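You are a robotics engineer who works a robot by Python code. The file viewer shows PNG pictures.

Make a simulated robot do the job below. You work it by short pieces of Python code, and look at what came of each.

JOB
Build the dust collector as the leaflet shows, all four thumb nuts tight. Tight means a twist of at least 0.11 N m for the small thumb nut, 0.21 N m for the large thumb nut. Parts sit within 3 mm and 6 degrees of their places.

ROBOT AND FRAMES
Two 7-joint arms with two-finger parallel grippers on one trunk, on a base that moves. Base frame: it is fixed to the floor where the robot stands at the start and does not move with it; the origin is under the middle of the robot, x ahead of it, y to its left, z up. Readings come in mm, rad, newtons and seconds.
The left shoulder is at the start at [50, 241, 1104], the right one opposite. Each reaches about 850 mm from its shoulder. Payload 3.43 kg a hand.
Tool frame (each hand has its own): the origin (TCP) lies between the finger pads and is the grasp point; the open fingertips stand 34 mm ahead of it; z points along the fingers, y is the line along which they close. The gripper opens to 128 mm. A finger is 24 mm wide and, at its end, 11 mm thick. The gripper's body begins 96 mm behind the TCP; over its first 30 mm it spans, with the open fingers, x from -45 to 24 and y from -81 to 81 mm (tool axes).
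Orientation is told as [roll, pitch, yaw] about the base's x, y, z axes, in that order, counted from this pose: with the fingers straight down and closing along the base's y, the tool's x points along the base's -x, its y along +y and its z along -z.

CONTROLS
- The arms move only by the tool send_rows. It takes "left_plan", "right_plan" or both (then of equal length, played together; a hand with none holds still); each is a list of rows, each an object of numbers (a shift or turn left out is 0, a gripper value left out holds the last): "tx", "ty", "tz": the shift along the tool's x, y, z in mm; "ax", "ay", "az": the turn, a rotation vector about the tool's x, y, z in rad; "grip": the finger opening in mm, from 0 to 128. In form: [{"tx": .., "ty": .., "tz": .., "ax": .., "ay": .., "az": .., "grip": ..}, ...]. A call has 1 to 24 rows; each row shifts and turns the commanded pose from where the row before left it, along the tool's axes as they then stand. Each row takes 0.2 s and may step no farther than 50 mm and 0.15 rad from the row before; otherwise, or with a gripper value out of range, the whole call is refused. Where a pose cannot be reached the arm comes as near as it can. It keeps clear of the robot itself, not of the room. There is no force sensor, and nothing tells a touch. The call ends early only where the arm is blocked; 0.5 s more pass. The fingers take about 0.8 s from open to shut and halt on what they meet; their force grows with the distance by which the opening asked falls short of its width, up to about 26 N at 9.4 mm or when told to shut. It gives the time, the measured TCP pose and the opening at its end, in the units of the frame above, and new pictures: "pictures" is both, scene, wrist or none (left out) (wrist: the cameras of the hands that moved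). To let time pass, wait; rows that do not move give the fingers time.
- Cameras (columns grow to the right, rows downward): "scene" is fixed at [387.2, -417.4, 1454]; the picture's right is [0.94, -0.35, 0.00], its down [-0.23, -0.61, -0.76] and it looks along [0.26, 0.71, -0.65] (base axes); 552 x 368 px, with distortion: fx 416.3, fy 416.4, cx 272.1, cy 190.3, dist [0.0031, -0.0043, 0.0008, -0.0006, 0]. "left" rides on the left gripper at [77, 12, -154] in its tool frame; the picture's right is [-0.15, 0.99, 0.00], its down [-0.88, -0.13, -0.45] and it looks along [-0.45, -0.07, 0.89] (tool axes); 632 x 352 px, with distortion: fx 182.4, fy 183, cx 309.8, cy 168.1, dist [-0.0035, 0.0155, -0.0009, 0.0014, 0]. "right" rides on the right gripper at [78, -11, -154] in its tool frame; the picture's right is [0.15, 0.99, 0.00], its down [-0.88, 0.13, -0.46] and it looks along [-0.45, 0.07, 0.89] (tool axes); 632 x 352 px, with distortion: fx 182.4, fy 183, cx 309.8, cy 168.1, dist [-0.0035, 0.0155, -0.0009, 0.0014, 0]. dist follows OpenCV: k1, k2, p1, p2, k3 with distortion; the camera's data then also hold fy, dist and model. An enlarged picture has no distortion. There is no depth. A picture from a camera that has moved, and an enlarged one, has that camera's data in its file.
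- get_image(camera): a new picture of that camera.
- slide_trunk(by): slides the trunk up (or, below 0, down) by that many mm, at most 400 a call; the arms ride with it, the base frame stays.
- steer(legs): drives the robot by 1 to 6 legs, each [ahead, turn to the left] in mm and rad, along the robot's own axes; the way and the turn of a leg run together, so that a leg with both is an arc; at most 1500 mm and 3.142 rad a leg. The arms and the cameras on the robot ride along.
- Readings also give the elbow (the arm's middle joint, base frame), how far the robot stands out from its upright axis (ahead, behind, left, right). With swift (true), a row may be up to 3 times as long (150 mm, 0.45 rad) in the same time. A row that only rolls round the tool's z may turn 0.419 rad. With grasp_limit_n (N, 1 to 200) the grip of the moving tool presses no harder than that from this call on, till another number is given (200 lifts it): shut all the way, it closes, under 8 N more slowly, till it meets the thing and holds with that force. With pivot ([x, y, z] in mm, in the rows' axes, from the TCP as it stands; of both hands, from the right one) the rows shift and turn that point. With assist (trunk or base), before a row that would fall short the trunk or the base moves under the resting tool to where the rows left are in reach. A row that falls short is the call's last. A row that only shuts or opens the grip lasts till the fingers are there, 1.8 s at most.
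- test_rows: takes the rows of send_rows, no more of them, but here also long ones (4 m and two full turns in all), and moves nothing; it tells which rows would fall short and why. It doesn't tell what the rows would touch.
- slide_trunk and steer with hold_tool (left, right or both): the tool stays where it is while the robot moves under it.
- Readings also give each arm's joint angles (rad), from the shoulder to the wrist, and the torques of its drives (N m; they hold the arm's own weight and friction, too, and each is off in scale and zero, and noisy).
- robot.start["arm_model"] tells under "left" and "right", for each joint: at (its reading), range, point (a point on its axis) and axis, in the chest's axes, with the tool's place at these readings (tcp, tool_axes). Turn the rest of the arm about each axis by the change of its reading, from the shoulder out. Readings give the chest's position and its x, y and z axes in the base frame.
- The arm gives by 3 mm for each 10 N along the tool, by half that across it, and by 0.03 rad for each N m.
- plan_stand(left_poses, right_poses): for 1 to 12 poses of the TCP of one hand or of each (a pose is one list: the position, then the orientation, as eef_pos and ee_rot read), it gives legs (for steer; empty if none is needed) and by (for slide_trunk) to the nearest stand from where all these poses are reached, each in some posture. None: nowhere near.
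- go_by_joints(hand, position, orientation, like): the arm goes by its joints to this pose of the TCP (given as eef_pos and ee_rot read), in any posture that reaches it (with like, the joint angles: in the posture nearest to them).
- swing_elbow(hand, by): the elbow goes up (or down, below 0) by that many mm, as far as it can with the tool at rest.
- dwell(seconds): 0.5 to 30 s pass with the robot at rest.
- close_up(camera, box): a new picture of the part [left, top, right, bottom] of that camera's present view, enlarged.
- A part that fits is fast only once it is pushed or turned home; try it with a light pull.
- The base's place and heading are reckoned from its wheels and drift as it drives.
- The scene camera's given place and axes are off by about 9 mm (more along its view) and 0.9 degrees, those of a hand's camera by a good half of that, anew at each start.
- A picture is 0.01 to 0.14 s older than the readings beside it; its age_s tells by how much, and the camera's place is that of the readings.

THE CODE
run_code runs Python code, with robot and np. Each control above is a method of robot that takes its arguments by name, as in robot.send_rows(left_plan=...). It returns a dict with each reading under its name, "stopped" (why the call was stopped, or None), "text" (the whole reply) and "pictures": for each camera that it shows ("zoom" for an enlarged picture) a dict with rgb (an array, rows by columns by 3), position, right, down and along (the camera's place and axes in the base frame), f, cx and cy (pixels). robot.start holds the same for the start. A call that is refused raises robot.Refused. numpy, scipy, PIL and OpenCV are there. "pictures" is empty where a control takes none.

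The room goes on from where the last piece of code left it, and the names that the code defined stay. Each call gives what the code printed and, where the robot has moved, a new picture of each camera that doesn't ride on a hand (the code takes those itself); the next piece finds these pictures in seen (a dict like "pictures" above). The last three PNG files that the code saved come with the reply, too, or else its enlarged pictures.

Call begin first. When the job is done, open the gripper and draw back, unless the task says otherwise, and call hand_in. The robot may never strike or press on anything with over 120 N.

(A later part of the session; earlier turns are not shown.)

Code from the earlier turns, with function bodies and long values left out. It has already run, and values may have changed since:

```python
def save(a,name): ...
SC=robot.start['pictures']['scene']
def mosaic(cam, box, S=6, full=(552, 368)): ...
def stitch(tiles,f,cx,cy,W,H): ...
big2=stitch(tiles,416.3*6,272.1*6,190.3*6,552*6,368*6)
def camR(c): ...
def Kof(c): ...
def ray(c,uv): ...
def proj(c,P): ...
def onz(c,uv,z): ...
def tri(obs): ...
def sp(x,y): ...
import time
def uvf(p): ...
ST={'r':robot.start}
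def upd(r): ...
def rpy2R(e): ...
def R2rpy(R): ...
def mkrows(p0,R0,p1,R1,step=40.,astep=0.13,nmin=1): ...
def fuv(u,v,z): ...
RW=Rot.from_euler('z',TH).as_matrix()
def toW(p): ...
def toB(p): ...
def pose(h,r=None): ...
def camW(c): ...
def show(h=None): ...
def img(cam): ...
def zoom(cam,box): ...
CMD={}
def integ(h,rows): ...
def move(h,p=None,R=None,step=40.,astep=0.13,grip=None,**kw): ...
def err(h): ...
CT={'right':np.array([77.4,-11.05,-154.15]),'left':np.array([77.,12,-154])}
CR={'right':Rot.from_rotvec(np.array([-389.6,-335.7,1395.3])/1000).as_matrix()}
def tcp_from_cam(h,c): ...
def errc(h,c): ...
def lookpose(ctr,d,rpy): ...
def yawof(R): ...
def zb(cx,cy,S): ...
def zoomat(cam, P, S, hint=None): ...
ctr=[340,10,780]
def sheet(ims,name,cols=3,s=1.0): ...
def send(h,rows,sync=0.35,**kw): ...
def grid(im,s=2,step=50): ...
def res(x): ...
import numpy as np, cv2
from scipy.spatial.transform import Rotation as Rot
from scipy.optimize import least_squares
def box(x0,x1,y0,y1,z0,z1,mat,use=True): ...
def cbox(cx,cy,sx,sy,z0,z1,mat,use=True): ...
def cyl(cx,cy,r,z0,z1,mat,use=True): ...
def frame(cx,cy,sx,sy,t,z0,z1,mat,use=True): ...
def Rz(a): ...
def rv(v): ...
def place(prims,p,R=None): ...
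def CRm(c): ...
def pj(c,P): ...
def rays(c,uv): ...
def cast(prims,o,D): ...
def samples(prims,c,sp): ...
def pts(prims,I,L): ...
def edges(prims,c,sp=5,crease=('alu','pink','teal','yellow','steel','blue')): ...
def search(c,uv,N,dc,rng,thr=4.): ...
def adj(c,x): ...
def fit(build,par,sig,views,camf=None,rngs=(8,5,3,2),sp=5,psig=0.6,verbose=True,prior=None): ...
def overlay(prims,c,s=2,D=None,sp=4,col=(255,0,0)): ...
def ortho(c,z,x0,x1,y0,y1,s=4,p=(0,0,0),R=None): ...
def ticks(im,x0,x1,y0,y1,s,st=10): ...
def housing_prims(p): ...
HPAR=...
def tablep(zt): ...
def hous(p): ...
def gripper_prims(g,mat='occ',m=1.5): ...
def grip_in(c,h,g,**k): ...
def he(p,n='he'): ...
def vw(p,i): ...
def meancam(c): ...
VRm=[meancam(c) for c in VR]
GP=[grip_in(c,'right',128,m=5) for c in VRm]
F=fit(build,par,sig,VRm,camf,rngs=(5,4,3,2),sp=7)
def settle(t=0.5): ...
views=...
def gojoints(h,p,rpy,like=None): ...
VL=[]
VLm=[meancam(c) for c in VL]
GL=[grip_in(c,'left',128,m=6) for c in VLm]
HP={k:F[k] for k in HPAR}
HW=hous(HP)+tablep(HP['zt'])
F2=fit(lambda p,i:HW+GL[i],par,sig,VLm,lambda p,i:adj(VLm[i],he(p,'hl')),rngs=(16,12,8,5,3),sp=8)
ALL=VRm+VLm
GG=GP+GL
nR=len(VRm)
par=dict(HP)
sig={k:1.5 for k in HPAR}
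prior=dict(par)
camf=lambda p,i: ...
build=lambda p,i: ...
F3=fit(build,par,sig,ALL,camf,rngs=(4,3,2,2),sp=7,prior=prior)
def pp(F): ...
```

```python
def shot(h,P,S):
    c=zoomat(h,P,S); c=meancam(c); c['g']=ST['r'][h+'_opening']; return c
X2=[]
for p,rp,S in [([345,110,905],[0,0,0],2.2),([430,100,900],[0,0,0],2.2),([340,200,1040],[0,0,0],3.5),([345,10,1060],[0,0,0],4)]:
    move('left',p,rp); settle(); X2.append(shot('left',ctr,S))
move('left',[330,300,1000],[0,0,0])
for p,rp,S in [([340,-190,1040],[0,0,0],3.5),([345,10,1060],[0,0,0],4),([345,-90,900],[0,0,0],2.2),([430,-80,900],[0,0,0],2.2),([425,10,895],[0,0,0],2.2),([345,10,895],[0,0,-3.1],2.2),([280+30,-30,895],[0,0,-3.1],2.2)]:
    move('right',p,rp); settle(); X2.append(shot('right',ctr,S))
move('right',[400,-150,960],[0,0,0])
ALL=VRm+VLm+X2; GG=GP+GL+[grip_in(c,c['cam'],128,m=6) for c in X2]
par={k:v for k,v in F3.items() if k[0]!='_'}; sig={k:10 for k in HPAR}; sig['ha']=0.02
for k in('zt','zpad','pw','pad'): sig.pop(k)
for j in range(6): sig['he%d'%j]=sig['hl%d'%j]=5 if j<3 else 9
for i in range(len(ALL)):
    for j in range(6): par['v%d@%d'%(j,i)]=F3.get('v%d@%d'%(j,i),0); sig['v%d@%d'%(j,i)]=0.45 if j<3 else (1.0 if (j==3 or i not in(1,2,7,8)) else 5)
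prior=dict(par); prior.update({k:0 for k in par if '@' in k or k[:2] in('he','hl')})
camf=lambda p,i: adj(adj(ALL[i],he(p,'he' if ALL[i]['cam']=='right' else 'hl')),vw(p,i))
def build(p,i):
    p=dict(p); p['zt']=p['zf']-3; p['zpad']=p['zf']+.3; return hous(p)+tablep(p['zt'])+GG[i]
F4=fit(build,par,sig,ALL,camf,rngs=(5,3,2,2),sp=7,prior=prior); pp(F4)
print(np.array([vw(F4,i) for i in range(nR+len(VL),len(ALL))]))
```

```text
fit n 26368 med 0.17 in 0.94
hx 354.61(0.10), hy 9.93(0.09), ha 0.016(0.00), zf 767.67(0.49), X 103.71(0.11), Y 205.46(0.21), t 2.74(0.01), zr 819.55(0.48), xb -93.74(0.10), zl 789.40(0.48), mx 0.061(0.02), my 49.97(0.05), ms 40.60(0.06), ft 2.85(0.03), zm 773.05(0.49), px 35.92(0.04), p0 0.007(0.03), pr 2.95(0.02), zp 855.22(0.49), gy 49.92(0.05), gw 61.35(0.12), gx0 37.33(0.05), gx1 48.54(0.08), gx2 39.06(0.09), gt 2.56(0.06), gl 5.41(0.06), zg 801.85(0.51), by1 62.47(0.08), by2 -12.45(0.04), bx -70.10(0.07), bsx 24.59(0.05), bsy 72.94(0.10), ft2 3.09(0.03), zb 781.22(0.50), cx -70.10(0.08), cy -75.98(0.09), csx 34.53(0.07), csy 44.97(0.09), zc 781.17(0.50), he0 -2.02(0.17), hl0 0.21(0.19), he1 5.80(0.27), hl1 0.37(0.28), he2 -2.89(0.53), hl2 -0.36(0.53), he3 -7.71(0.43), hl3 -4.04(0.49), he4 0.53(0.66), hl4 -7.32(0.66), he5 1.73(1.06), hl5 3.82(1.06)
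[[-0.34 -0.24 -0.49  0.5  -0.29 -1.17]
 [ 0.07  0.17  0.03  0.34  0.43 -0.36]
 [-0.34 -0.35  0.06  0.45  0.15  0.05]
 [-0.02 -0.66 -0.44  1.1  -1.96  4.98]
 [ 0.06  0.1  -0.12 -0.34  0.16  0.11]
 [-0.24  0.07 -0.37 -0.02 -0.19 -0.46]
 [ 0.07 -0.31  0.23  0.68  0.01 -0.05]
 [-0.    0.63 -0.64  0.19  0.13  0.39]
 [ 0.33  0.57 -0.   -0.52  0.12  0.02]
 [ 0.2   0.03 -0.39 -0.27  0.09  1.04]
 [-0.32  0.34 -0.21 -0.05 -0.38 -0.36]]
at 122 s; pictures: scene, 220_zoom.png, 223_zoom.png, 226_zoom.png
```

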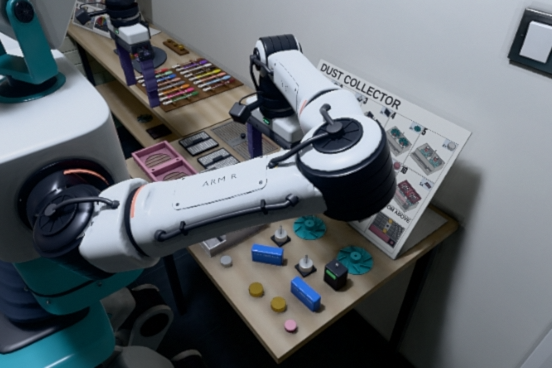

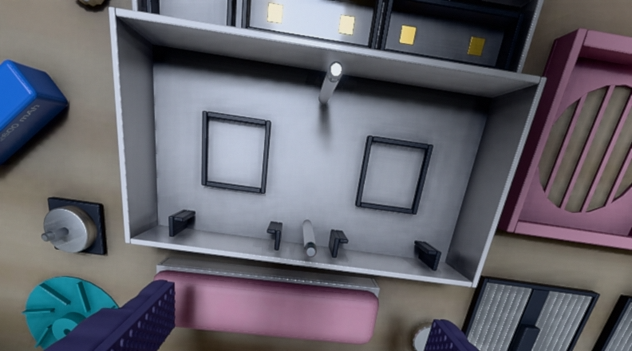

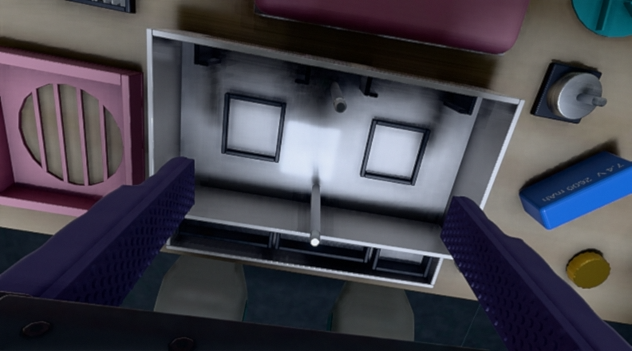

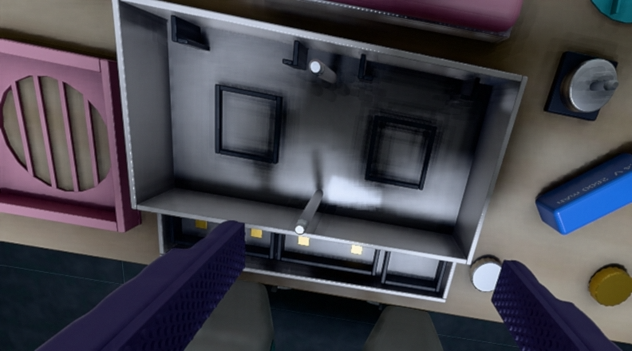

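```python
HP={k:F4[k] for k in HPAR}; HP['zt']=HP['zf']-3; HP['zpad']=HP['zf']+.3
HP.update(mx=0,my=50,px=36,p0=0,gy=50,by1=62.5,by2=-12.5,bx=-70.05,cx=-70.05,cy=-76)
CTc={};CRc={}
for h,n in(('right','he'),('left','hl')):
    x=he(F4,n); CTc[h]=CT[h]+CR[h]@np.array(x[:3]); CRc[h]=CR[h]@rv(np.array(x[3:])/1000); print(h,CTc[h])
def setcam(c,tp,tR):
    d=dict(c); h=c['cam']; d['tp'],d['tR']=tp,tR; d['position']=tp+tR@CTc[h]; d['right'],d['down'],d['along']=(tR@CRc[h]).T; return d
def shot(h,P,S,box=None):
    c=zoomat(h,P,S) if box is None else zoom(h,box)
    p,R=tcp_from_cam(h,c); p=(p+c['tp'])/2; R=rv(Rot.from_matrix(c['tR']@R.T).as_rotvec()/2)@R
    c=setcam(c,p,R); c['g']=ST['r'][h+'_opening']; return c
def tadj(c,x): return setcam(c,c['tp']+np.array(x[:3]),c['tR']@rv(np.array(x[3:])/1000))
def gp(c,m=2.5,mat='occ'): return place(gripper_prims(c['g'],mat,m),c['tp'],c['tR'])
VS=[.4,.4,.4,1.,1.,3.]
def addv(par,sig,n,grp=None):
    for j in range(6):
        for i in range(n): par['v%d@%d'%(j,i)]=0; sig['v%d@%d'%(j,i)]=VS[j]
SV=[]
for p,rp,P,S in [([330,-210,950],[0,0,0],[335,-210,770],2.2),([470,-210,950],[0,0,0],[470,-210,770],2.2),([500,0,950],[0,0,0],[495,0,770],2.2),([450,-210,950],[0,0,-3.1],[450,-210,770],2.2),([340,-210,950],[0,0,-3.1],[335,-210,770],2.2)]:
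    move('right',p,rp); settle(); SV.append(shot('right',P,S))
move('right',[340,-260,960],[0,0,0])
for p,rp,P,S in [([340,250,950],[0,0,0],[340,250,770],2.2),([500,250,950],[0,0,0],[505,250,770],2.2),([500,70,950],[0,0,0],[495,50,770],2.2),([470,220,950],[0,0,-1.57],[490,220,770],2.0)]:
    move('left',p,rp); settle(); SV.append(shot('left',P,S))
move('left',[340,280,960],[0,0,0])
ZT=HP['zt']
o=np.zeros((int(400*2.5),int(760*2.5),3),np.uint8)
for i,(x0,x1,y0,y1) in [(0,(240,400,-380,-90)),(1,(400,640,-380,-90)),(2,(410,640,-90,110)),(5,(240,410,110,380)),(6,(410,640,110,380))]:
    t=ortho(SV[i],775,x0,x1,y0,y1,2.5); o[int((640-x1)*2.5):int((640-x1)*2.5)+t.shape[0],int((380-y1)*2.5):int((380-y1)*2.5)+t.shape[1]]=t
save(ticks(o,240,640,-380,380,2.5,20),'top.png')
```

```text
right [  73.57  -12.76 -159.12]
left [  77.22   11.86 -153.76]
at 152 s; pictures: scene, top.png
```

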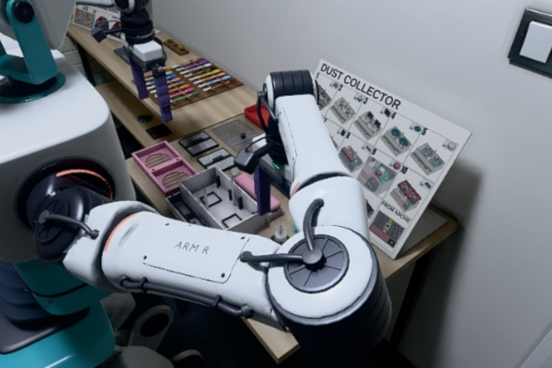

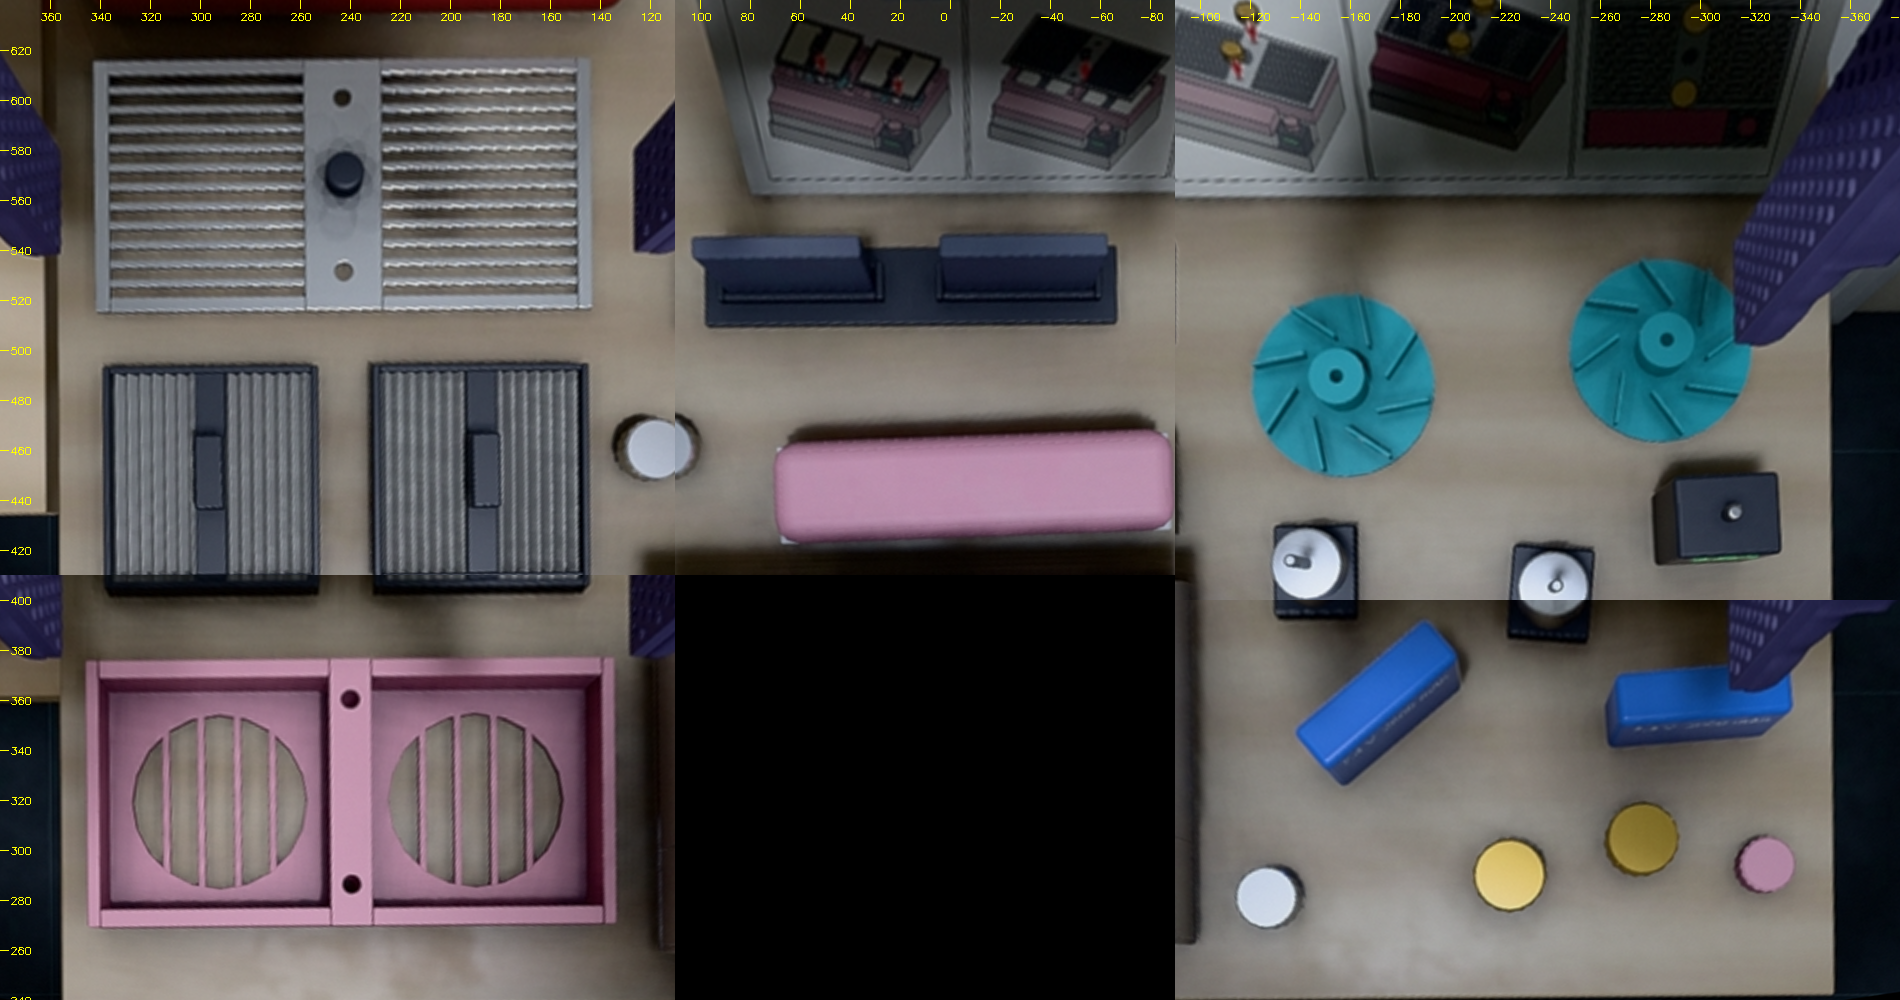

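```python
SM=camW(dict(position=SC['position'],right=SC['right'],down=SC['down'],along=SC['along'])); Rm=camR(SM); SM['right'],SM['down'],SM['along']=Rm.T
SM.update(f=416.3*6,cx=272.1*6-840,cy=190.3*6-600,rgb=big2[600:345*6,840:390*6].copy(),cam='scene')
def Hw(p,H=None):
    H=H or HP; return Rz(H['ha'])@np.array(p,float)+[H['hx'],H['hy'],0]
X,Y=HP['X']/2,HP['Y']/2
cl=[(Hw([-X,Y,HP['zr']]),(233,491)),(Hw([X,Y,HP['zr']]),(453,394)),(Hw([X,-Y,HP['zr']]),(746,656)),(Hw([-X,-Y,HP['zr']]),(511,786)),(Hw([HP['xb'],Y,HP['zl']]),(152,590)),(Hw([HP['xb'],-Y,HP['zl']]),(422,900)),(Hw([-36,0,855.5]),(388,537)),(Hw([36,0,855.5]),(549,459))]
s=least_squares(lambda x:np.r_[np.concatenate([pj(adj(SM,x),P)[0]-uv for P,uv in cl]),x/[10,10,15,15,15,15]],np.zeros(6)); print(s.x,s.fun)
par={'s%d'%j:s.x[j] for j in range(6)}; sig={k:15 for k in par}
HW=hous(HP)+tablep(ZT)
FS=fit(lambda p,i:HW,par,sig,[SM],lambda p,i:adj(SM,he(p,'s')),rngs=(5,3,2),sp=6,prior={k:0 for k in par}); pp(FS)
SMc=adj(SM,he(FS,'s'))
def t2(i,xy,uv):
    o=SV[i]['position']; v=np.array([xy[0],xy[1],775])-o; return tri([(SV[i],pj(SV[i],[xy[0],xy[1],775])[0]),(SMc,uv)])
def mp(u,v): return (640-v/2.5,380-u/2.5)
for n,i,a_,b_ in [('m1 shaft top',1,(1289,561),(845,755)),('m1 body top',1,(1306,564),(845,801)),('m2 shaft',1,(1557,585),(998,931)),('imp1',1,(1336,376),(1017,738)),('imp2',1,(1666,339),(1293,934)),('ctl shaft',1,(1734,511),(1183,985)),('ctl corner',1,(1781,552),(1182,1063)),('snut1',0,(1267,897),(517,960)),('lnut1',0,(1509,874),(697,1127)),('lnut2',0,(1641,837),(829,1212)),('knob',0,(1767,864),(902,1345)),('snut2',6,(655,448),(570,428)),('gknob',6,(344,171),(617,208)),('ghole',6,(344,271),(558,254)),('trayhole',5,(350,699),(225,355)),('filt handle',6,(484,469),(468,345)),('filt corner',6,(588,363),(602,372)),('board2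 corner',2,(1108,235),(943,491)),('bat1 corner',0,(1426,620),(860,893)),('cover alu',2,(1171,528),(779,700))]:
    print(n,*t2(i,mp(*a_),b_))
save(overlay(HW,SMc,1)[350:1000,100:800],'s.png')
```

```text
[  1.03   1.39 -12.79 -10.53  -6.94  16.61] [-0.51  0.43 -0.21 -2.79  1.53  0.2   0.99 -1.36 -0.14  1.2  -2.28 -1.91 -0.41  2.11  1.07  2.16  0.1   0.14 -0.85 -0.7  -0.46  1.11]
fit n 1232 med 0.27 in 0.93
s0 -0.77(0.47), s1 0.82(0.55), s2 -15.04(0.30), s3 -10.24(0.58), s4 -4.17(0.47), s5 11.30(0.37)
m1 shaft top [ 414.   -144.43  807.43] [0.38, 0.38]
m1 body top [ 414.15 -144.53  782.94] [0.26, 0.26]
m2 shaft [ 405.11 -240.91  807.21] [0.03, 0.03]
imp1 [ 488.9  -155.14  778.05] [0.18, 0.18]
imp2 [ 504.12 -286.22  776.63] [0.26, 0.26]
ctl shaft [ 430.74 -301.76  819.38] [0.42, 0.42]
ctl corner [ 415.93 -320.21  810.14] [1.05, 1.05]
snut1 [ 281.81 -126.15  771.79] [0.46, 0.46]
lnut1 [ 290.89 -223.78  773.97] [0.42, 0.42]
lnut2 [ 305.53 -276.56  774.78] [0.31, 0.31]
knob [ 294.82 -327.22  774.12] [0.34, 0.34]
snut2 [461.49 116.02 770.61] [0.2, 0.2]
gknob [571.56 242.39 775.46] [0.15, 0.15]
ghole [535.51 241.69 763.72] [0.19, 0.19]
trayhole [357.81 240.59 784.46] [0.24, 0.24]
filt handle [452.46 187.05 778.52] [0.4, 0.4]
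filt corner [496.19 142.77 769.44] [0.18, 0.18]
board2 corner [531.98 -57.32 813.78] [0.2, 0.2]
bat1 corner [ 383.55 -192.46  796.87] [0.37, 0.37]
cover alu [428.06 -86.58 781.32] [0.78, 0.78]
at 152 s; pictures: s.png
```

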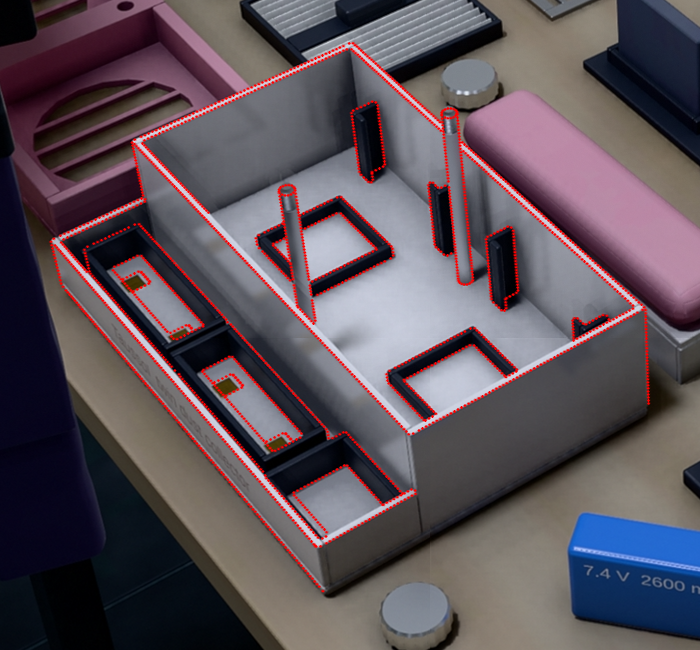

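```python
def m_motor(d): return [cbox(0,0,d['mb'],d['mb'],0,d['mh'],'dark'),cyl(0,0,d['mr'],d['mh'],d['mz'],'alu'),cyl(0,0,d['sr'],d['mz'],d['sz'],'steel')]
def m_imp(d): return [cyl(0,0,d['ir'],0,d['it'],'teal'),cyl(0,0,d['hr'],d['it'],d['hz'],'teal'),cyl(0,0,d['ho'],d['hz']-0.1,d['hz']+0.02,'dark')]
def m_bat(d): return [cbox(0,0,d['bw'],d['bl'],0,d['bh'],'blue')]
def m_ctl(d): return [cbox(0,0,d['cw'],d['cl'],0,d['ch'],'dark'),cyl(0,0,d['cr'],d['ch'],d['cz'],'steel')]
def m_snut(d): return [cyl(0,0,d['nr'],0,d['nh'],'alu')]
def m_lnut(d): return [cyl(0,0,d['Nr'],0,d['Nh'],'yellow')]
def m_knob(d): return [cyl(0,0,d['kr'],0,d['kh'],'pink')]
DIM=dict(ZT=761.5,mb=33,mh=6,mr=13.5,mz=21.5,sr=3,sz=46,ir=37.5,it=2,hr=11,hz=16,ho=3.3,bw=17,bl=65,bh=36,cw=27,cl=37,ch=49,cr=3,cz=58,nr=12,nh=10,Nr=14,Nh=12.5,kr=11,kh=12.5)
OBJ={'m1':(m_motor,414.1,-144.5,0.01),'m2':(m_motor,405.1,-240.9,-0.04),'i1':(m_imp,488.9,-155.1,0),'i2':(m_imp,504.1,-286.2,0),'b1':(m_bat,357.5,-173.5,-0.70),'b2':(m_bat,356,-293,-0.06),'ct':(m_ctl,430.5,-301.8,-0.04),'n1':(m_snut,281.8,-126.2,0),'n2':(m_snut,461.5,116,0),'N1':(m_lnut,290.9,-223.8,0),'N2':(m_lnut,305.5,-276.6,0),'kn':(m_knob,294.8,-327.2,0)}
def objs(p,names):
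    P=[]
    for n in names: P+=place(OBJ[n][0](p),(p[n+'x'],p[n+'y'],p['ZT']),Rz(p[n+'a']))
    return P
par=dict(DIM)
for n,(f_,x,y,a_) in OBJ.items(): par.update({n+'x':x,n+'y':y,n+'a':a_})
HP['zt']=761.5; HW=hous(HP)
V=[SV[0],SV[1],SV[3],SV[4],SV[2],SMc]
sheet([overlay(objs(par,OBJ)+tablep(761.5)+gp(c),c,1.4) for c in V[:4]],'s.png',2)
save(overlay(objs(par,OBJ)+tablep(761.5),SMc,1)[650:1450,450:1450],'s2.png')
```

```text
at 152 s; pictures: s.png, s2.png
```

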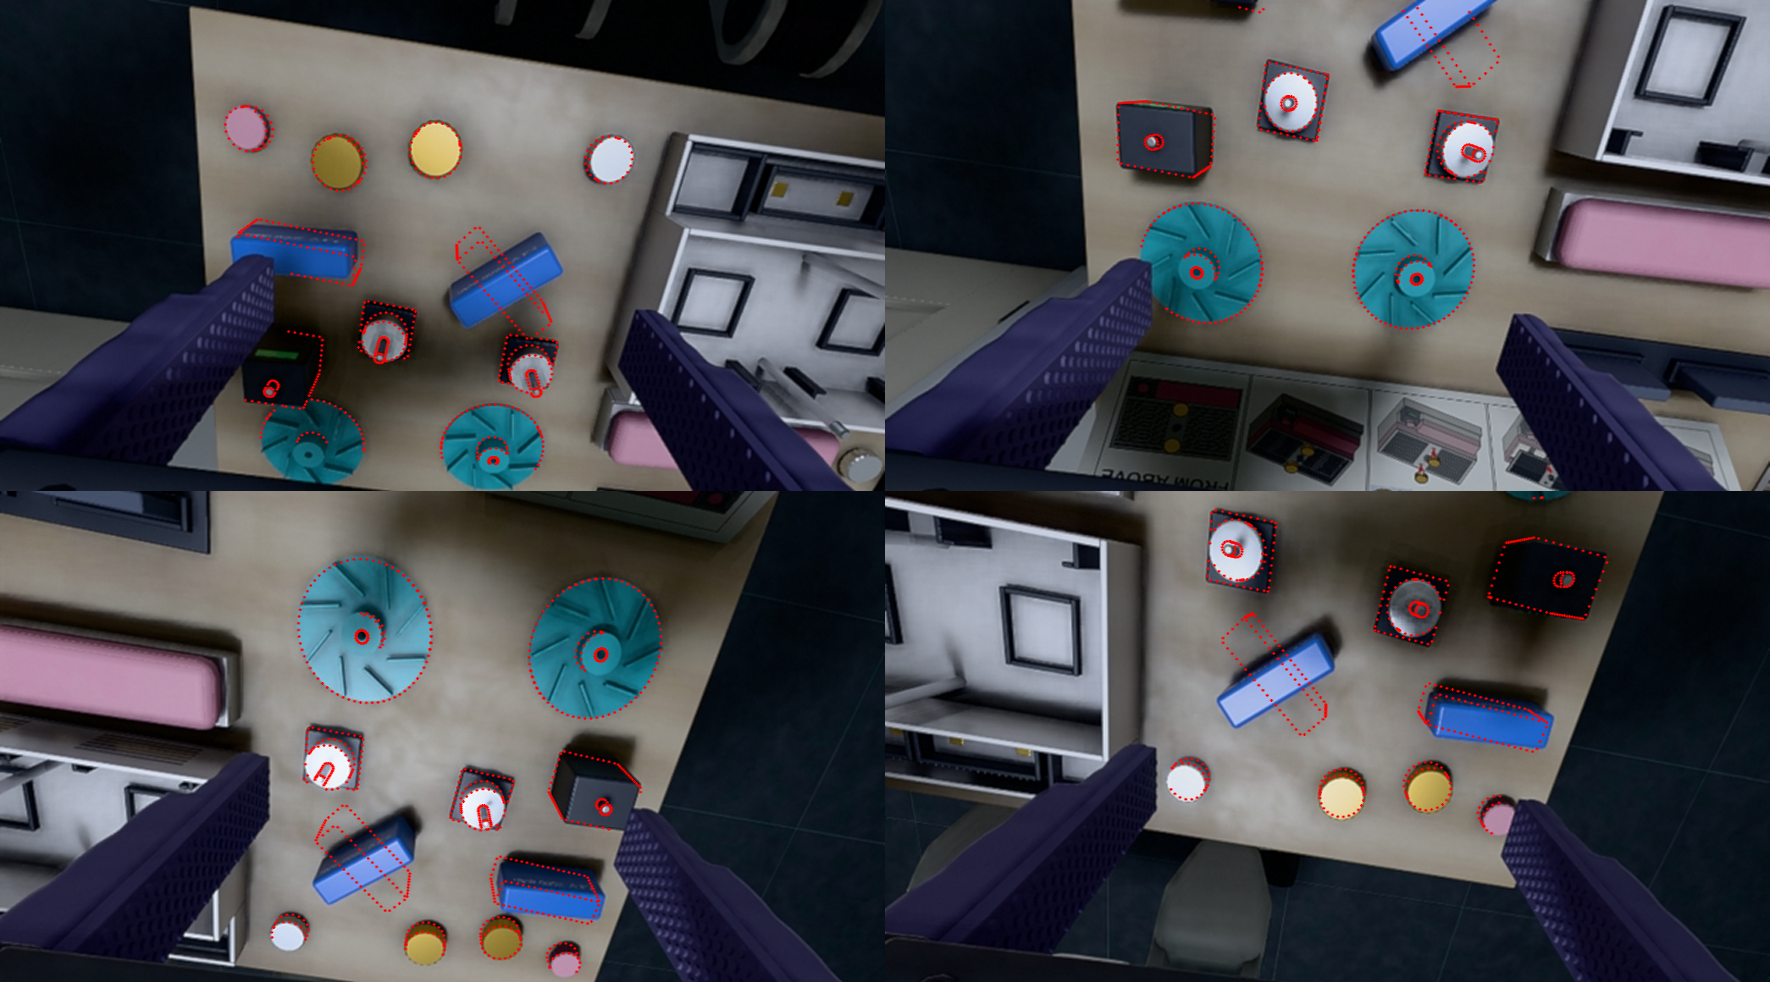

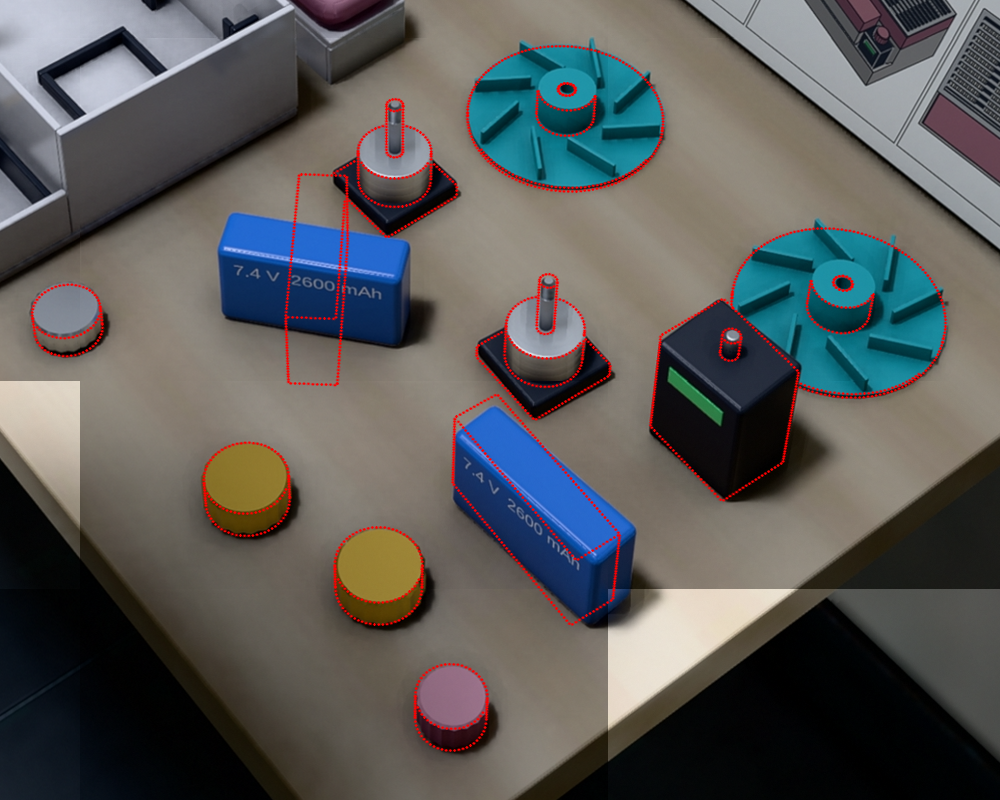

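```python
par.update(b1a=0.70,b2a=0.06,cta=0.03,b2y=-296)
sig={k:2. for k in DIM}
for n in OBJ:
    sig[n+'x']=sig[n+'y']=3
    if n[0] in 'mbc': sig[n+'a']=0.1
V=[SV[0],SV[1],SV[3],SV[4],SV[2],SMc]
addv(par,sig,5)
for j in range(6): par['v%d@5'%j]=0; sig['v%d@5'%j]=2
GV=[gp(c,4) for c in V[:5]]+[[]]
camf=lambda p,i: tadj(V[i],vw(p,i)) if i<5 else adj(V[i],vw(p,i))
build=lambda p,i: objs(p,OBJ)+tablep(p['ZT'])+HW+GV[i]
t=time.time(); F5=fit(build,par,sig,V,camf,rngs=(6,4,3,2),sp=5); print(time.time()-t); pp(F5); print(np.array([vw(F5,i) for i in range(6)]))
save(overlay(build(F5,5),camf(F5,5),1)[650:1450,450:1450],'s2.png')
```

```text
fit n 5991 med 0.26 in 0.91
4.375868082046509
ZT 761.04(0.14), mb 33.16(0.10), mh 7.41(0.17), mr 13.48(0.04), mz 21.56(0.14), sr 2.26(0.04), sz 47.14(0.24), ir 37.75(0.03), it 1.87(0.10), hr 10.92(0.06), hz 15.94(0.11), ho 2.64(0.05), bw 17.87(0.07), bl 64.13(0.10), bh 37.45(0.11), cw 28.47(0.13), cl 36.61(0.12), ch 49.29(0.18), cr 2.10(0.08), cz 58.59(0.21), nr 11.49(0.06), nh 11.84(0.27), Nr 14.01(0.06), Nh 14.50(0.20), kr 10.75(0.07), kh 12.25(0.27), m1x 414.66(0.07), m1y -144.11(0.09), m1a 0.004(0.01), m2x 405.59(0.09), m2y -240.72(0.09), m2a -0.079(0.01), i1x 489.82(0.10), i1y -154.56(0.10), i2x 504.44(0.12), i2y -286.33(0.09), b1x 355.78(0.08), b1y -173.88(0.10), b1a 0.70(0.00), b2x 356.35(0.10), b2y -296.92(0.10), b2a 0.076(0.00), ctx 430.83(0.11), cty -301.99(0.10), cta 0.055(0.00), n1x 281.68(0.12), n1y -125.75(0.21), n2x 460.91(0.19), n2y 115.89(0.28), N1x 290.30(0.12), N1y -223.77(0.15), N2x 305.10(0.12), N2y -277.36(0.13), knx 294.81(0.14), kny -327.66(0.15)
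[[ 0.43 -0.05  0.29  0.02 -0.49  0.45]
 [ 0.6   0.17  0.35  0.07 -1.04 -0.75]
 [ 0.08  0.05  0.16 -0.15 -0.14 -0.19]
 [ 1.06  0.18 -0.02  0.16  0.73  0.7 ]
 [-0.03  0.02 -0.47 -0.17  0.19  0.86]
 [ 0.21 -0.41 -0.13 -0.48 -0.18  0.48]]
at 152 s; pictures: s2.png
```

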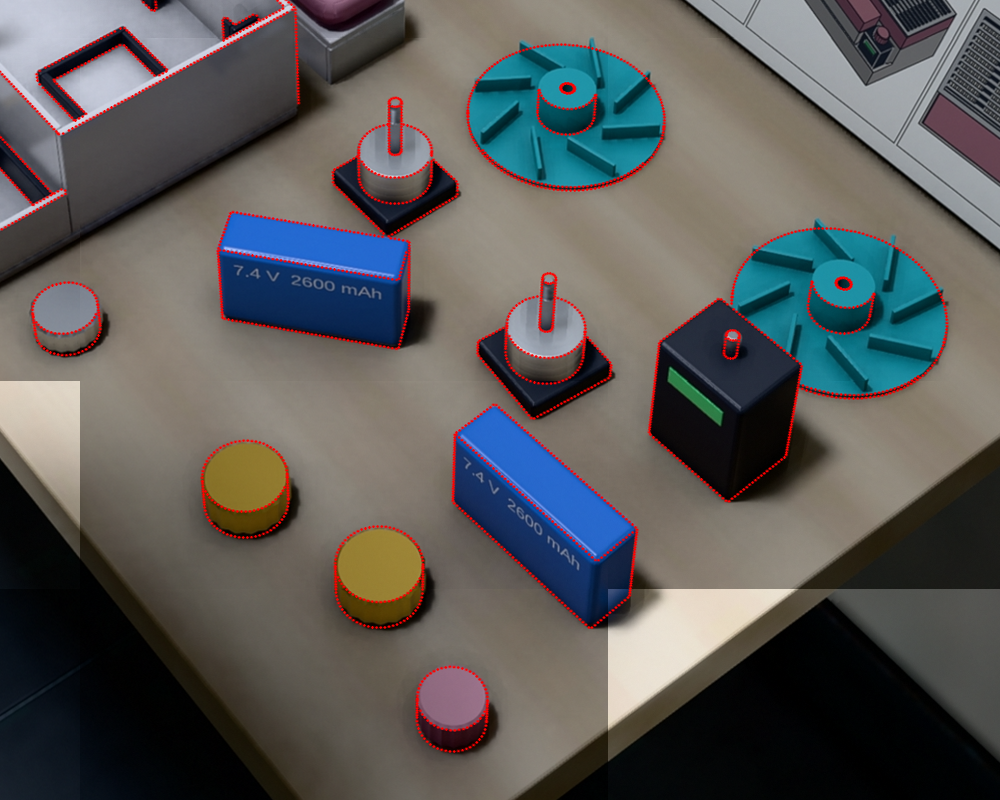

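```python
DIM={k:F5[k] for k in DIM}; ZT=DIM['ZT']=761.1
POS={n:np.array([F5[n+'x'],F5[n+'y'],F5[n+'a']]) for n in OBJ}
SCc=camf(F5,5)
def grip(h,g,n=None,**kw):
    if n is not None: kw['grasp_limit_n']=n
    r=send(h,[{'grip':float(g)}],sync=0,**kw); return r
move('right',[400,-80,930],[0,0,-1.57]); grip('right',28)
move('left',[380,130,930],[0,0,0]); settle()
show()
p,R=pose('right')
a1=shot('left',p+[0,0,10],3); a2=shot('right',p+[0,0,-25],4)
def wire(prims,c,s=2):
    im=cv2.resize(c['rgb'],None,fx=s,fy=s,interpolation=cv2.INTER_CUBIC).copy()
    I,L,TG=samples(prims,c,4); uv=pj(c,pts(prims,I,L))
    for u in uv: cv2.circle(im,tuple(np.round(((u+.5)*s-.5)*8).astype(int)),5,(255,0,0),-1,cv2.LINE_AA,3)
    return im
fp=place([box(-12,12,s_*14,s_*25,0,34,'finger') for s_ in(-1,1)],a2['tp'],a2['tR'])
sheet([wire(fp,a1,2),wire(fp,a2,2)],'s.png',1)
```

```text
left [381.2  131.45 930.7 ] rpy [0.001, 0.003, -0.002] open 127.8 q [ 2.12  0.62 -1.98  2.04  1.95 -1.32  1.27] elb [ 279.  409. 1237.]
right [399.98 -80.08 930.1 ] rpy [-0.001, -0.002, -1.569] open 27.6 q [ 2.14  0.42 -2.01  1.89 -1.12  1.26 -0.29] elb [ 301. -351. 1250.]
at 159 s; pictures: scene, s.png
```

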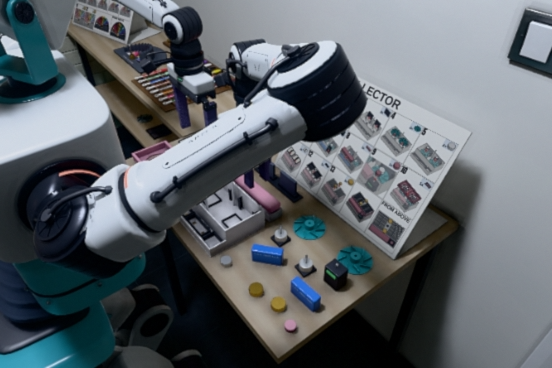

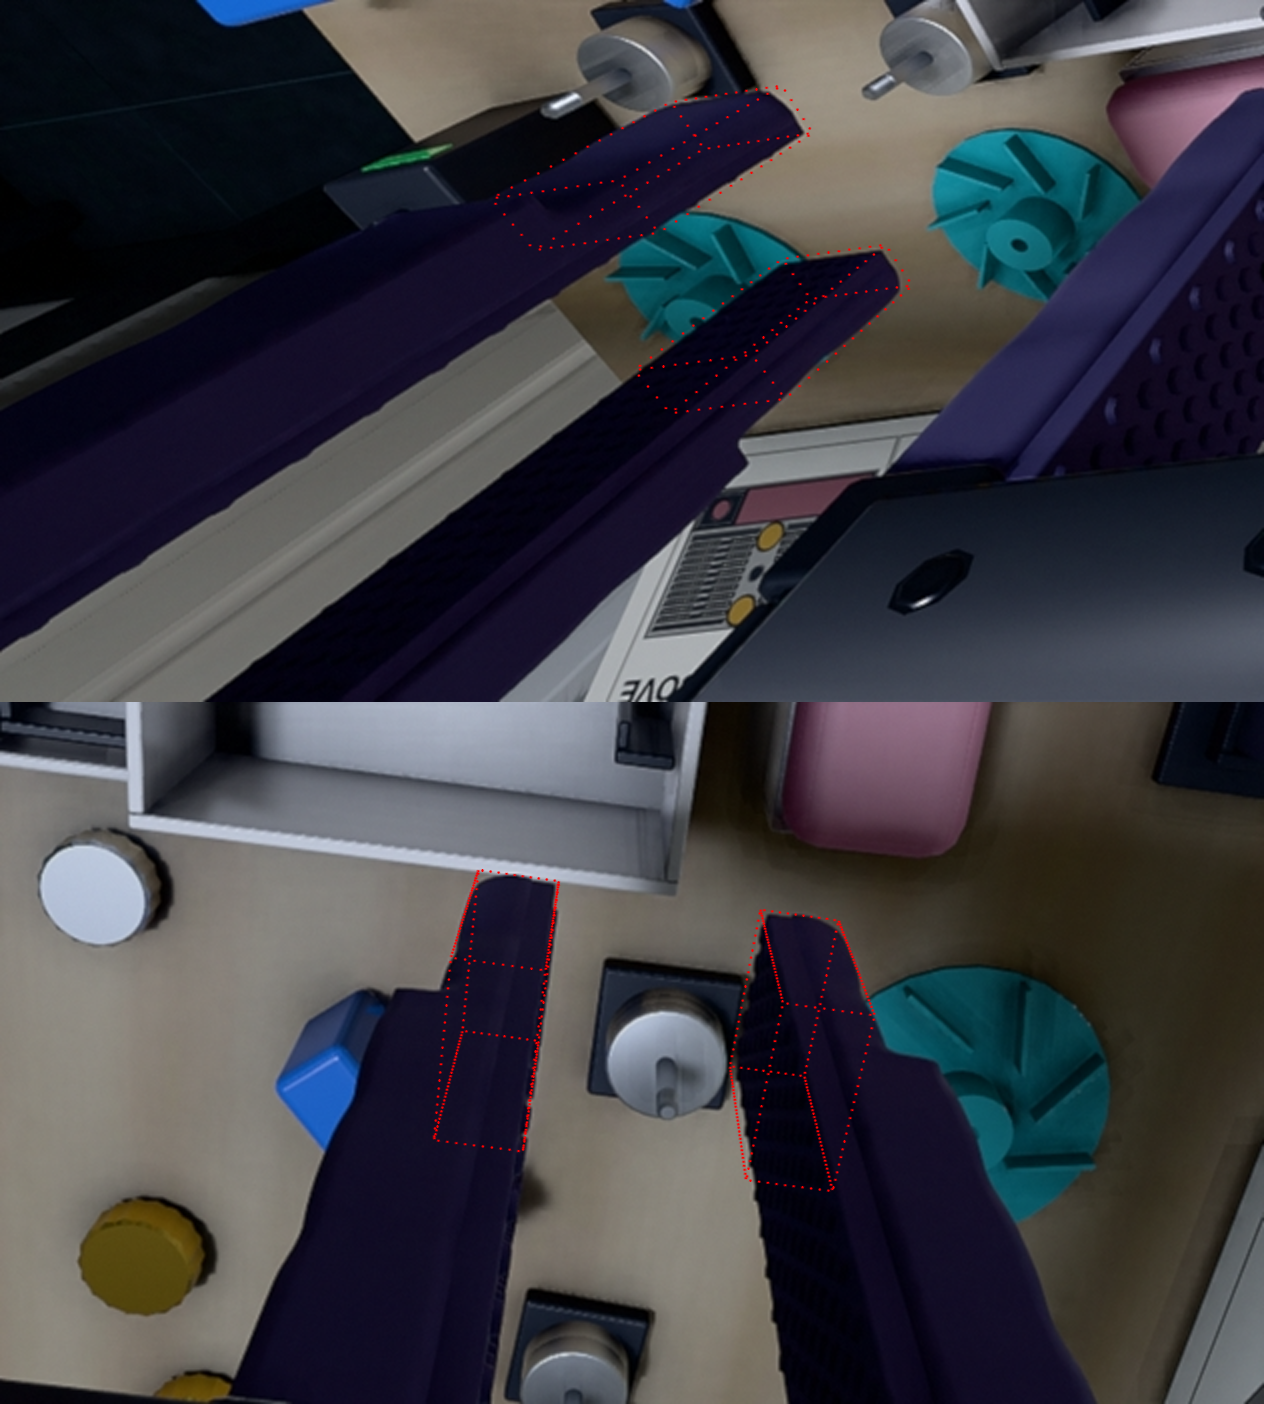

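```python
tp,tR=a2['tp'],a2['tR']
Rp=tR@np.array([[0,0,1],[0,1,0],[1,0,0]]).T  # picture up = tool z
Rp=np.c_[tR[:,2],tR[:,1],tR[:,0]]
o1=ticks(ortho(a2,12,-90,45,-60,60,4,tp,Rp),-90,45,-60,60,4); o2=ticks(ortho(a1,12,-90,45,-60,60,4,tp,Rp),-90,45,-60,60,4)
sheet([o1,o2],'s.png',2)
for nm,u1,u2 in [('step',(747/2,460/2),(938/2,360/2))]:
    q,e=tri([(a1,u1),(a2,u2)]); print(nm,tR.T@(q-tp),e)
def m_board(d): return [cbox(0,0,d['Bw'],d['Bl'],0,d['Bh'],'navy')]
def m_cover(d): return [cbox(0,0,d['Cw'],d['Cl'],0,d['Ca'],'alu'),cbox(0,0,d['Cw2'],d['Cl2'],d['Ca'],d['Ch'],'pink')]
def m_tray(d): return frame(0,0,d['Tw'],d['Tl'],d['Tt'],0,d['Th'],'pink')+[cbox(0,0,d['Tw'],d['Tb'],0,d['Th'],'pink'),cbox(0,0,d['Tw'],d['Tl'],0,d['Tf'],'pink',False)]+[cyl(s_*36,0,d['To'],d['Th']-.1,d['Th']+.02,'dark') for s_ in(-1,1)]
def m_filt(d): return frame(0,0,d['Fw'],d['Fl'],d['Ft'],0,d['Fh'],'dark')+[cbox(0,0,d['Fw']-1,d['Fl']-1,0,d['Fh']-1.5,'white',False),cbox(0,0,d['Fw'],d['Fb'],0,d['Fh'],'dark'),cbox(0,0,d['Fhx'],d['Fhy'],0,d['Fz'],'dark')]
def m_grille(d): return [cbox(0,0,d['Gw'],d['Gl'],0,d['Gh'],'grey'),cyl(0,0,d['Gr'],d['Gh'],d['Gz'],'dark')]
OBJ2={'B1':(m_board,528.5,58.5,0),'B2':(m_board,528.5,-27.5,0),'cv':(m_cover,444.5,-10.5,0.035),'tr':(m_tray,322.5,240,0.005),'f1':(m_filt,451.5,186.5,0.005),'f2':(m_filt,451,297,0.005),'gr':(m_grille,571.5,242.3,0.005)}
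DIM2=dict(Bw=8,Bl=60,Bh=52.5,Cw=38,Cl=152,Ca=20,Cw2=37,Cl2=150,Ch=38,Tw=103,Tl=205,Tt=6,Th=23.5,Tb=16,Tf=3,To=3.7,Fw=90,Fl=87,Ft=3,Fh=8.5,Fb=12,Fhx=30,Fhy=10,Fz=17.5,Gw=103,Gl=205,Gh=2.5,Gr=7,Gz=14.5)
OBJ.update(OBJ2)
par=dict(DIM); par.update(DIM2)
for n,(f_,x,y,a_) in OBJ2.items(): par.update({n+'x':x,n+'y':y,n+'a':a_})
V=[SV[2],SV[5],SV[6],SV[7],SV[8],SCc]
sig={k:2. for k in DIM2}
for n in OBJ2: sig[n+'x']=sig[n+'y']=2; sig[n+'a']=0.03
addv(par,sig,5)
for j in range(6): par['v%d@5'%j]=0; sig['v%d@5'%j]=1
GV=[gp(c,4) for c in V[:5]]+[[]]
stand=place([box(510,542,-68,99,ZT,ZT+4,'occ'),box(520,537,-63,94,ZT,ZT+14,'occ')],(0,0,0))
build=lambda p,i: objs(p,OBJ2)+tablep(ZT)+HW+GV[i]+stand
F6=fit(build,par,sig,V,camf,rngs=(6,4,3,2),sp=5); pp(F6)
save(overlay(build(F6,5),camf(F6,5),1.5)[100:1150,100:1550],'s2.png')
```

```text
step [ 11.31  30.29 -10.71] [0.59, 0.59]
fit n 5566 med 0.21 in 0.92
Bw 7.57(0.37), Bl 58.46(0.48), Bh 51.67(0.33), Cw 37.74(0.78), Cl 151.56(0.49), Ca 17.75(0.27), Cw2 35.78(0.11), Cl2 148.75(0.24), Ch 37.35(0.15), Tw 103.31(0.11), Tl 205.44(0.20), Tt 6.61(0.08), Th 23.10(0.10), Tb 16.05(0.22), Tf 3.00(2.00), To 3.55(0.06), Fw 88.10(0.11), Fl 88.12(0.11), Ft 3.21(0.08), Fh 8.59(0.10), Fb 13.59(0.17), Fhx 29.06(0.31), Fhy 11.37(0.36), Fz 17.68(0.21), Gw 104.36(0.31), Gl 206.53(0.46), Gh 1.75(0.33), Gr 7.72(0.12), Gz 15.20(0.33), B1x 528.20(0.22), B1y 60.88(0.33), B1a 0.004(0.00), B2x 528.87(0.23), B2y -26.96(0.30), B2a 0.006(0.00), cvx 444.61(0.09), cvy -8.55(0.15), cva 0.039(0.00), trx 321.79(0.08), try 239.86(0.11), tra 0.008(0.00), f1x 452.26(0.08), f1y 186.07(0.09), f1a 0.008(0.00), f2x 451.34(0.10), f2y 295.98(0.11), f2a 0.008(0.00), grx 571.61(0.16), gry 241.92(0.21), gra 0.008(0.00)
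at 159 s; pictures: s.png, s2.png
```

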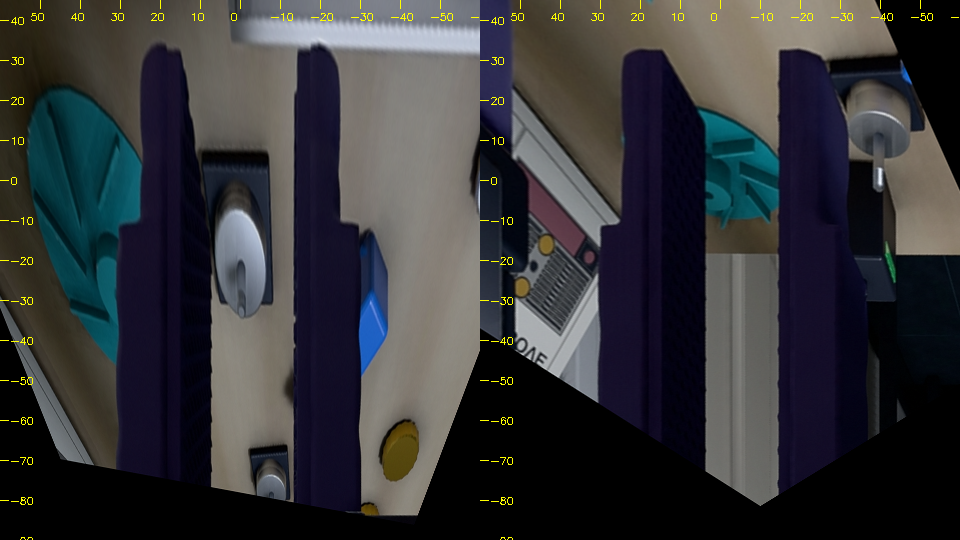

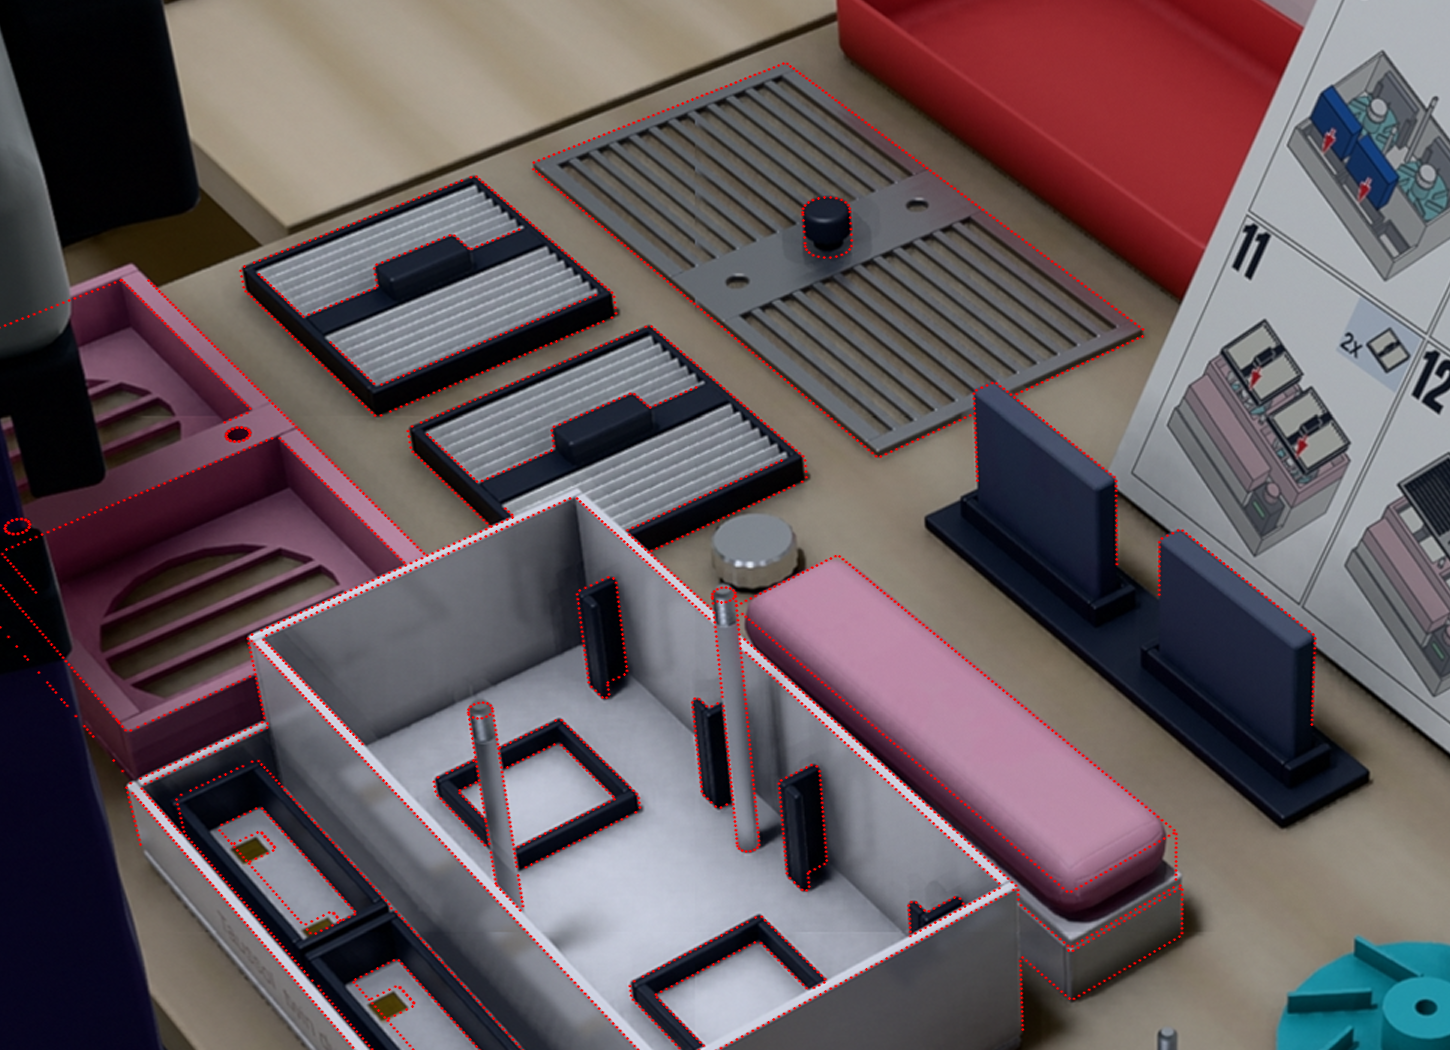

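```python
DIM.update({k:F6[k] for k in DIM2}); POS.update({n:np.array([F6[n+'x'],F6[n+'y'],F6[n+'a']]) for n in OBJ2})
HP['zt']=ZT; HP['pw']=0.1
def gripper_prims(g,mat='occ',m=1.5):
    P=[box(-45-m,24+m,-85,85,-140,-96+m,'occ')]
    for s in(-1,1):
        P+=[box(-12-m,12+m,s*(g/2-m*0.3),s*(g/2+11+m),-96,33.5+m,mat),box(-12-m,12+m,s*(g/2-m*0.3),s*(g/2+17+m),-96,-10+m,mat)]
    return P
def gp(c,m=1.2,mat='occ'): return place(gripper_prims(c['g']+0.4,mat,m),c['tp'],c['tR'])
# world state: name -> (position, rotation)
WS={n:(np.array([v[0],v[1],ZT]),Rz(v[2])) for n,v in POS.items()}
HELD={}
def prim_of(n): return OBJ[n][0](DIM)
def world(skip=(),near=None,rad=170):
    P=hous(HP)+tablep(ZT)+stand
    for n,(p,R) in WS.items():
        if n in skip or any(v[0]==n for v in HELD.values()): continue
        if near is not None and np.linalg.norm((p-near)[:2])>rad: continue
        P=P+place(prim_of(n),p,R)
    return P
def two(h,P,S=(2.2,5.5),Pw=None):
    vs=[shot(h,P if (Pw is None or i>0) else Pw,s) for i,s in enumerate(S)]
    return [setcam(v,vs[0]['tp'],vs[0]['tR']) for v in vs]
def locate(h,n,S=(4,),sg=(2,2,.15,.05),rngs=(10,6,3,2),pic=True,vs=None):
    """loose part n as the hand's camera sees it, with the hand's pose taken as read"""
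    p0,R0=WS[n]; vs=vs or two(h,p0+[0,0,10],S); Wd=world(skip=(n,),near=p0,rad=110)
    Wd=[(q[0],q[1],q[2],q[3],False,q[5]) for q in Wd]+gp(vs[0]); pr=prim_of(n)
    b=lambda p,i: place(pr,p0+[p['x'],p['y'],p['z']],Rz(p['a'])@R0)+Wd
    Fq=fit(b,dict(x=0,y=0,z=0,a=0),dict(zip('xyza',sg)),vs,rngs=rngs,sp=4,verbose=False)
    p=p0+[Fq['x'],Fq['y'],Fq['z']]; R=Rz(Fq['a'])@R0
    print(n,'at',p,'yaw %.3f'%np.arctan2(R[1,0],R[0,0]),'rel',p-vs[0]['tp'],'med %.2f'%Fq['_med'],'n',sum(len(d[0]) for d in Fq['_D'] if d))
    if pic: sheet([overlay(b(Fq,i),v,1.4) for i,v in enumerate(vs)],'loc.png',2)
    return p,R,vs[0]
def nudge(h,dp=(0,0,0),dr=(0,0,0),about=None,step=40.,**kw):
    p,R=CMD[h]; dR=rv(dr); p1=p+np.array(dp,float)
    if about is not None: p1=p1+(dR-np.eye(3))@(-np.array(about))
    return move(h,p1,dR@R,step=step,sync=0,**kw)
def goto(h,p=None,R=None,tol=1.0,atol=4,**kw):
    r=move(h,p,R,sync=0,**kw); tgt=CMD[h] if not r.get('bad') else None
    if tgt is None: return r
    settle(); e=err(h)
    if np.abs(e[:3]).max()>tol*1.5 or np.abs(e[3:]).max()>atol*1.5:
        CMD[h]=(tgt[0]+0.7*e[:3],rv(0.7*e[3:]/1000)@tgt[1]); r=move(h,tgt[0],tgt[1],sync=0); settle()
    return r
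move('left',[340,280,980],[0,0,0])
p,R=WS['m1']
move('right',[p[0],p[1],900],[0,0,0.004],grip=50)
goto('right',[p[0],p[1],ZT+34+35]); show('right')
p,R,c=locate('right','m1',S=(5,))
```

```text
right [ 415.63 -144.97  828.6 ] rpy [0.001, 0.001, 0.001] open 49.4 q [ 1.84  0.62 -2.03  1.94 -1.46  1.22 -1.9 ] elb [ 306. -403. 1166.]
m1 at [ 414.57 -144.12  761.15] yaw 0.008 rel [ -1.31   1.2  -68.22] med 0.53 n 311
at 166 s; pictures: scene, loc.png
```

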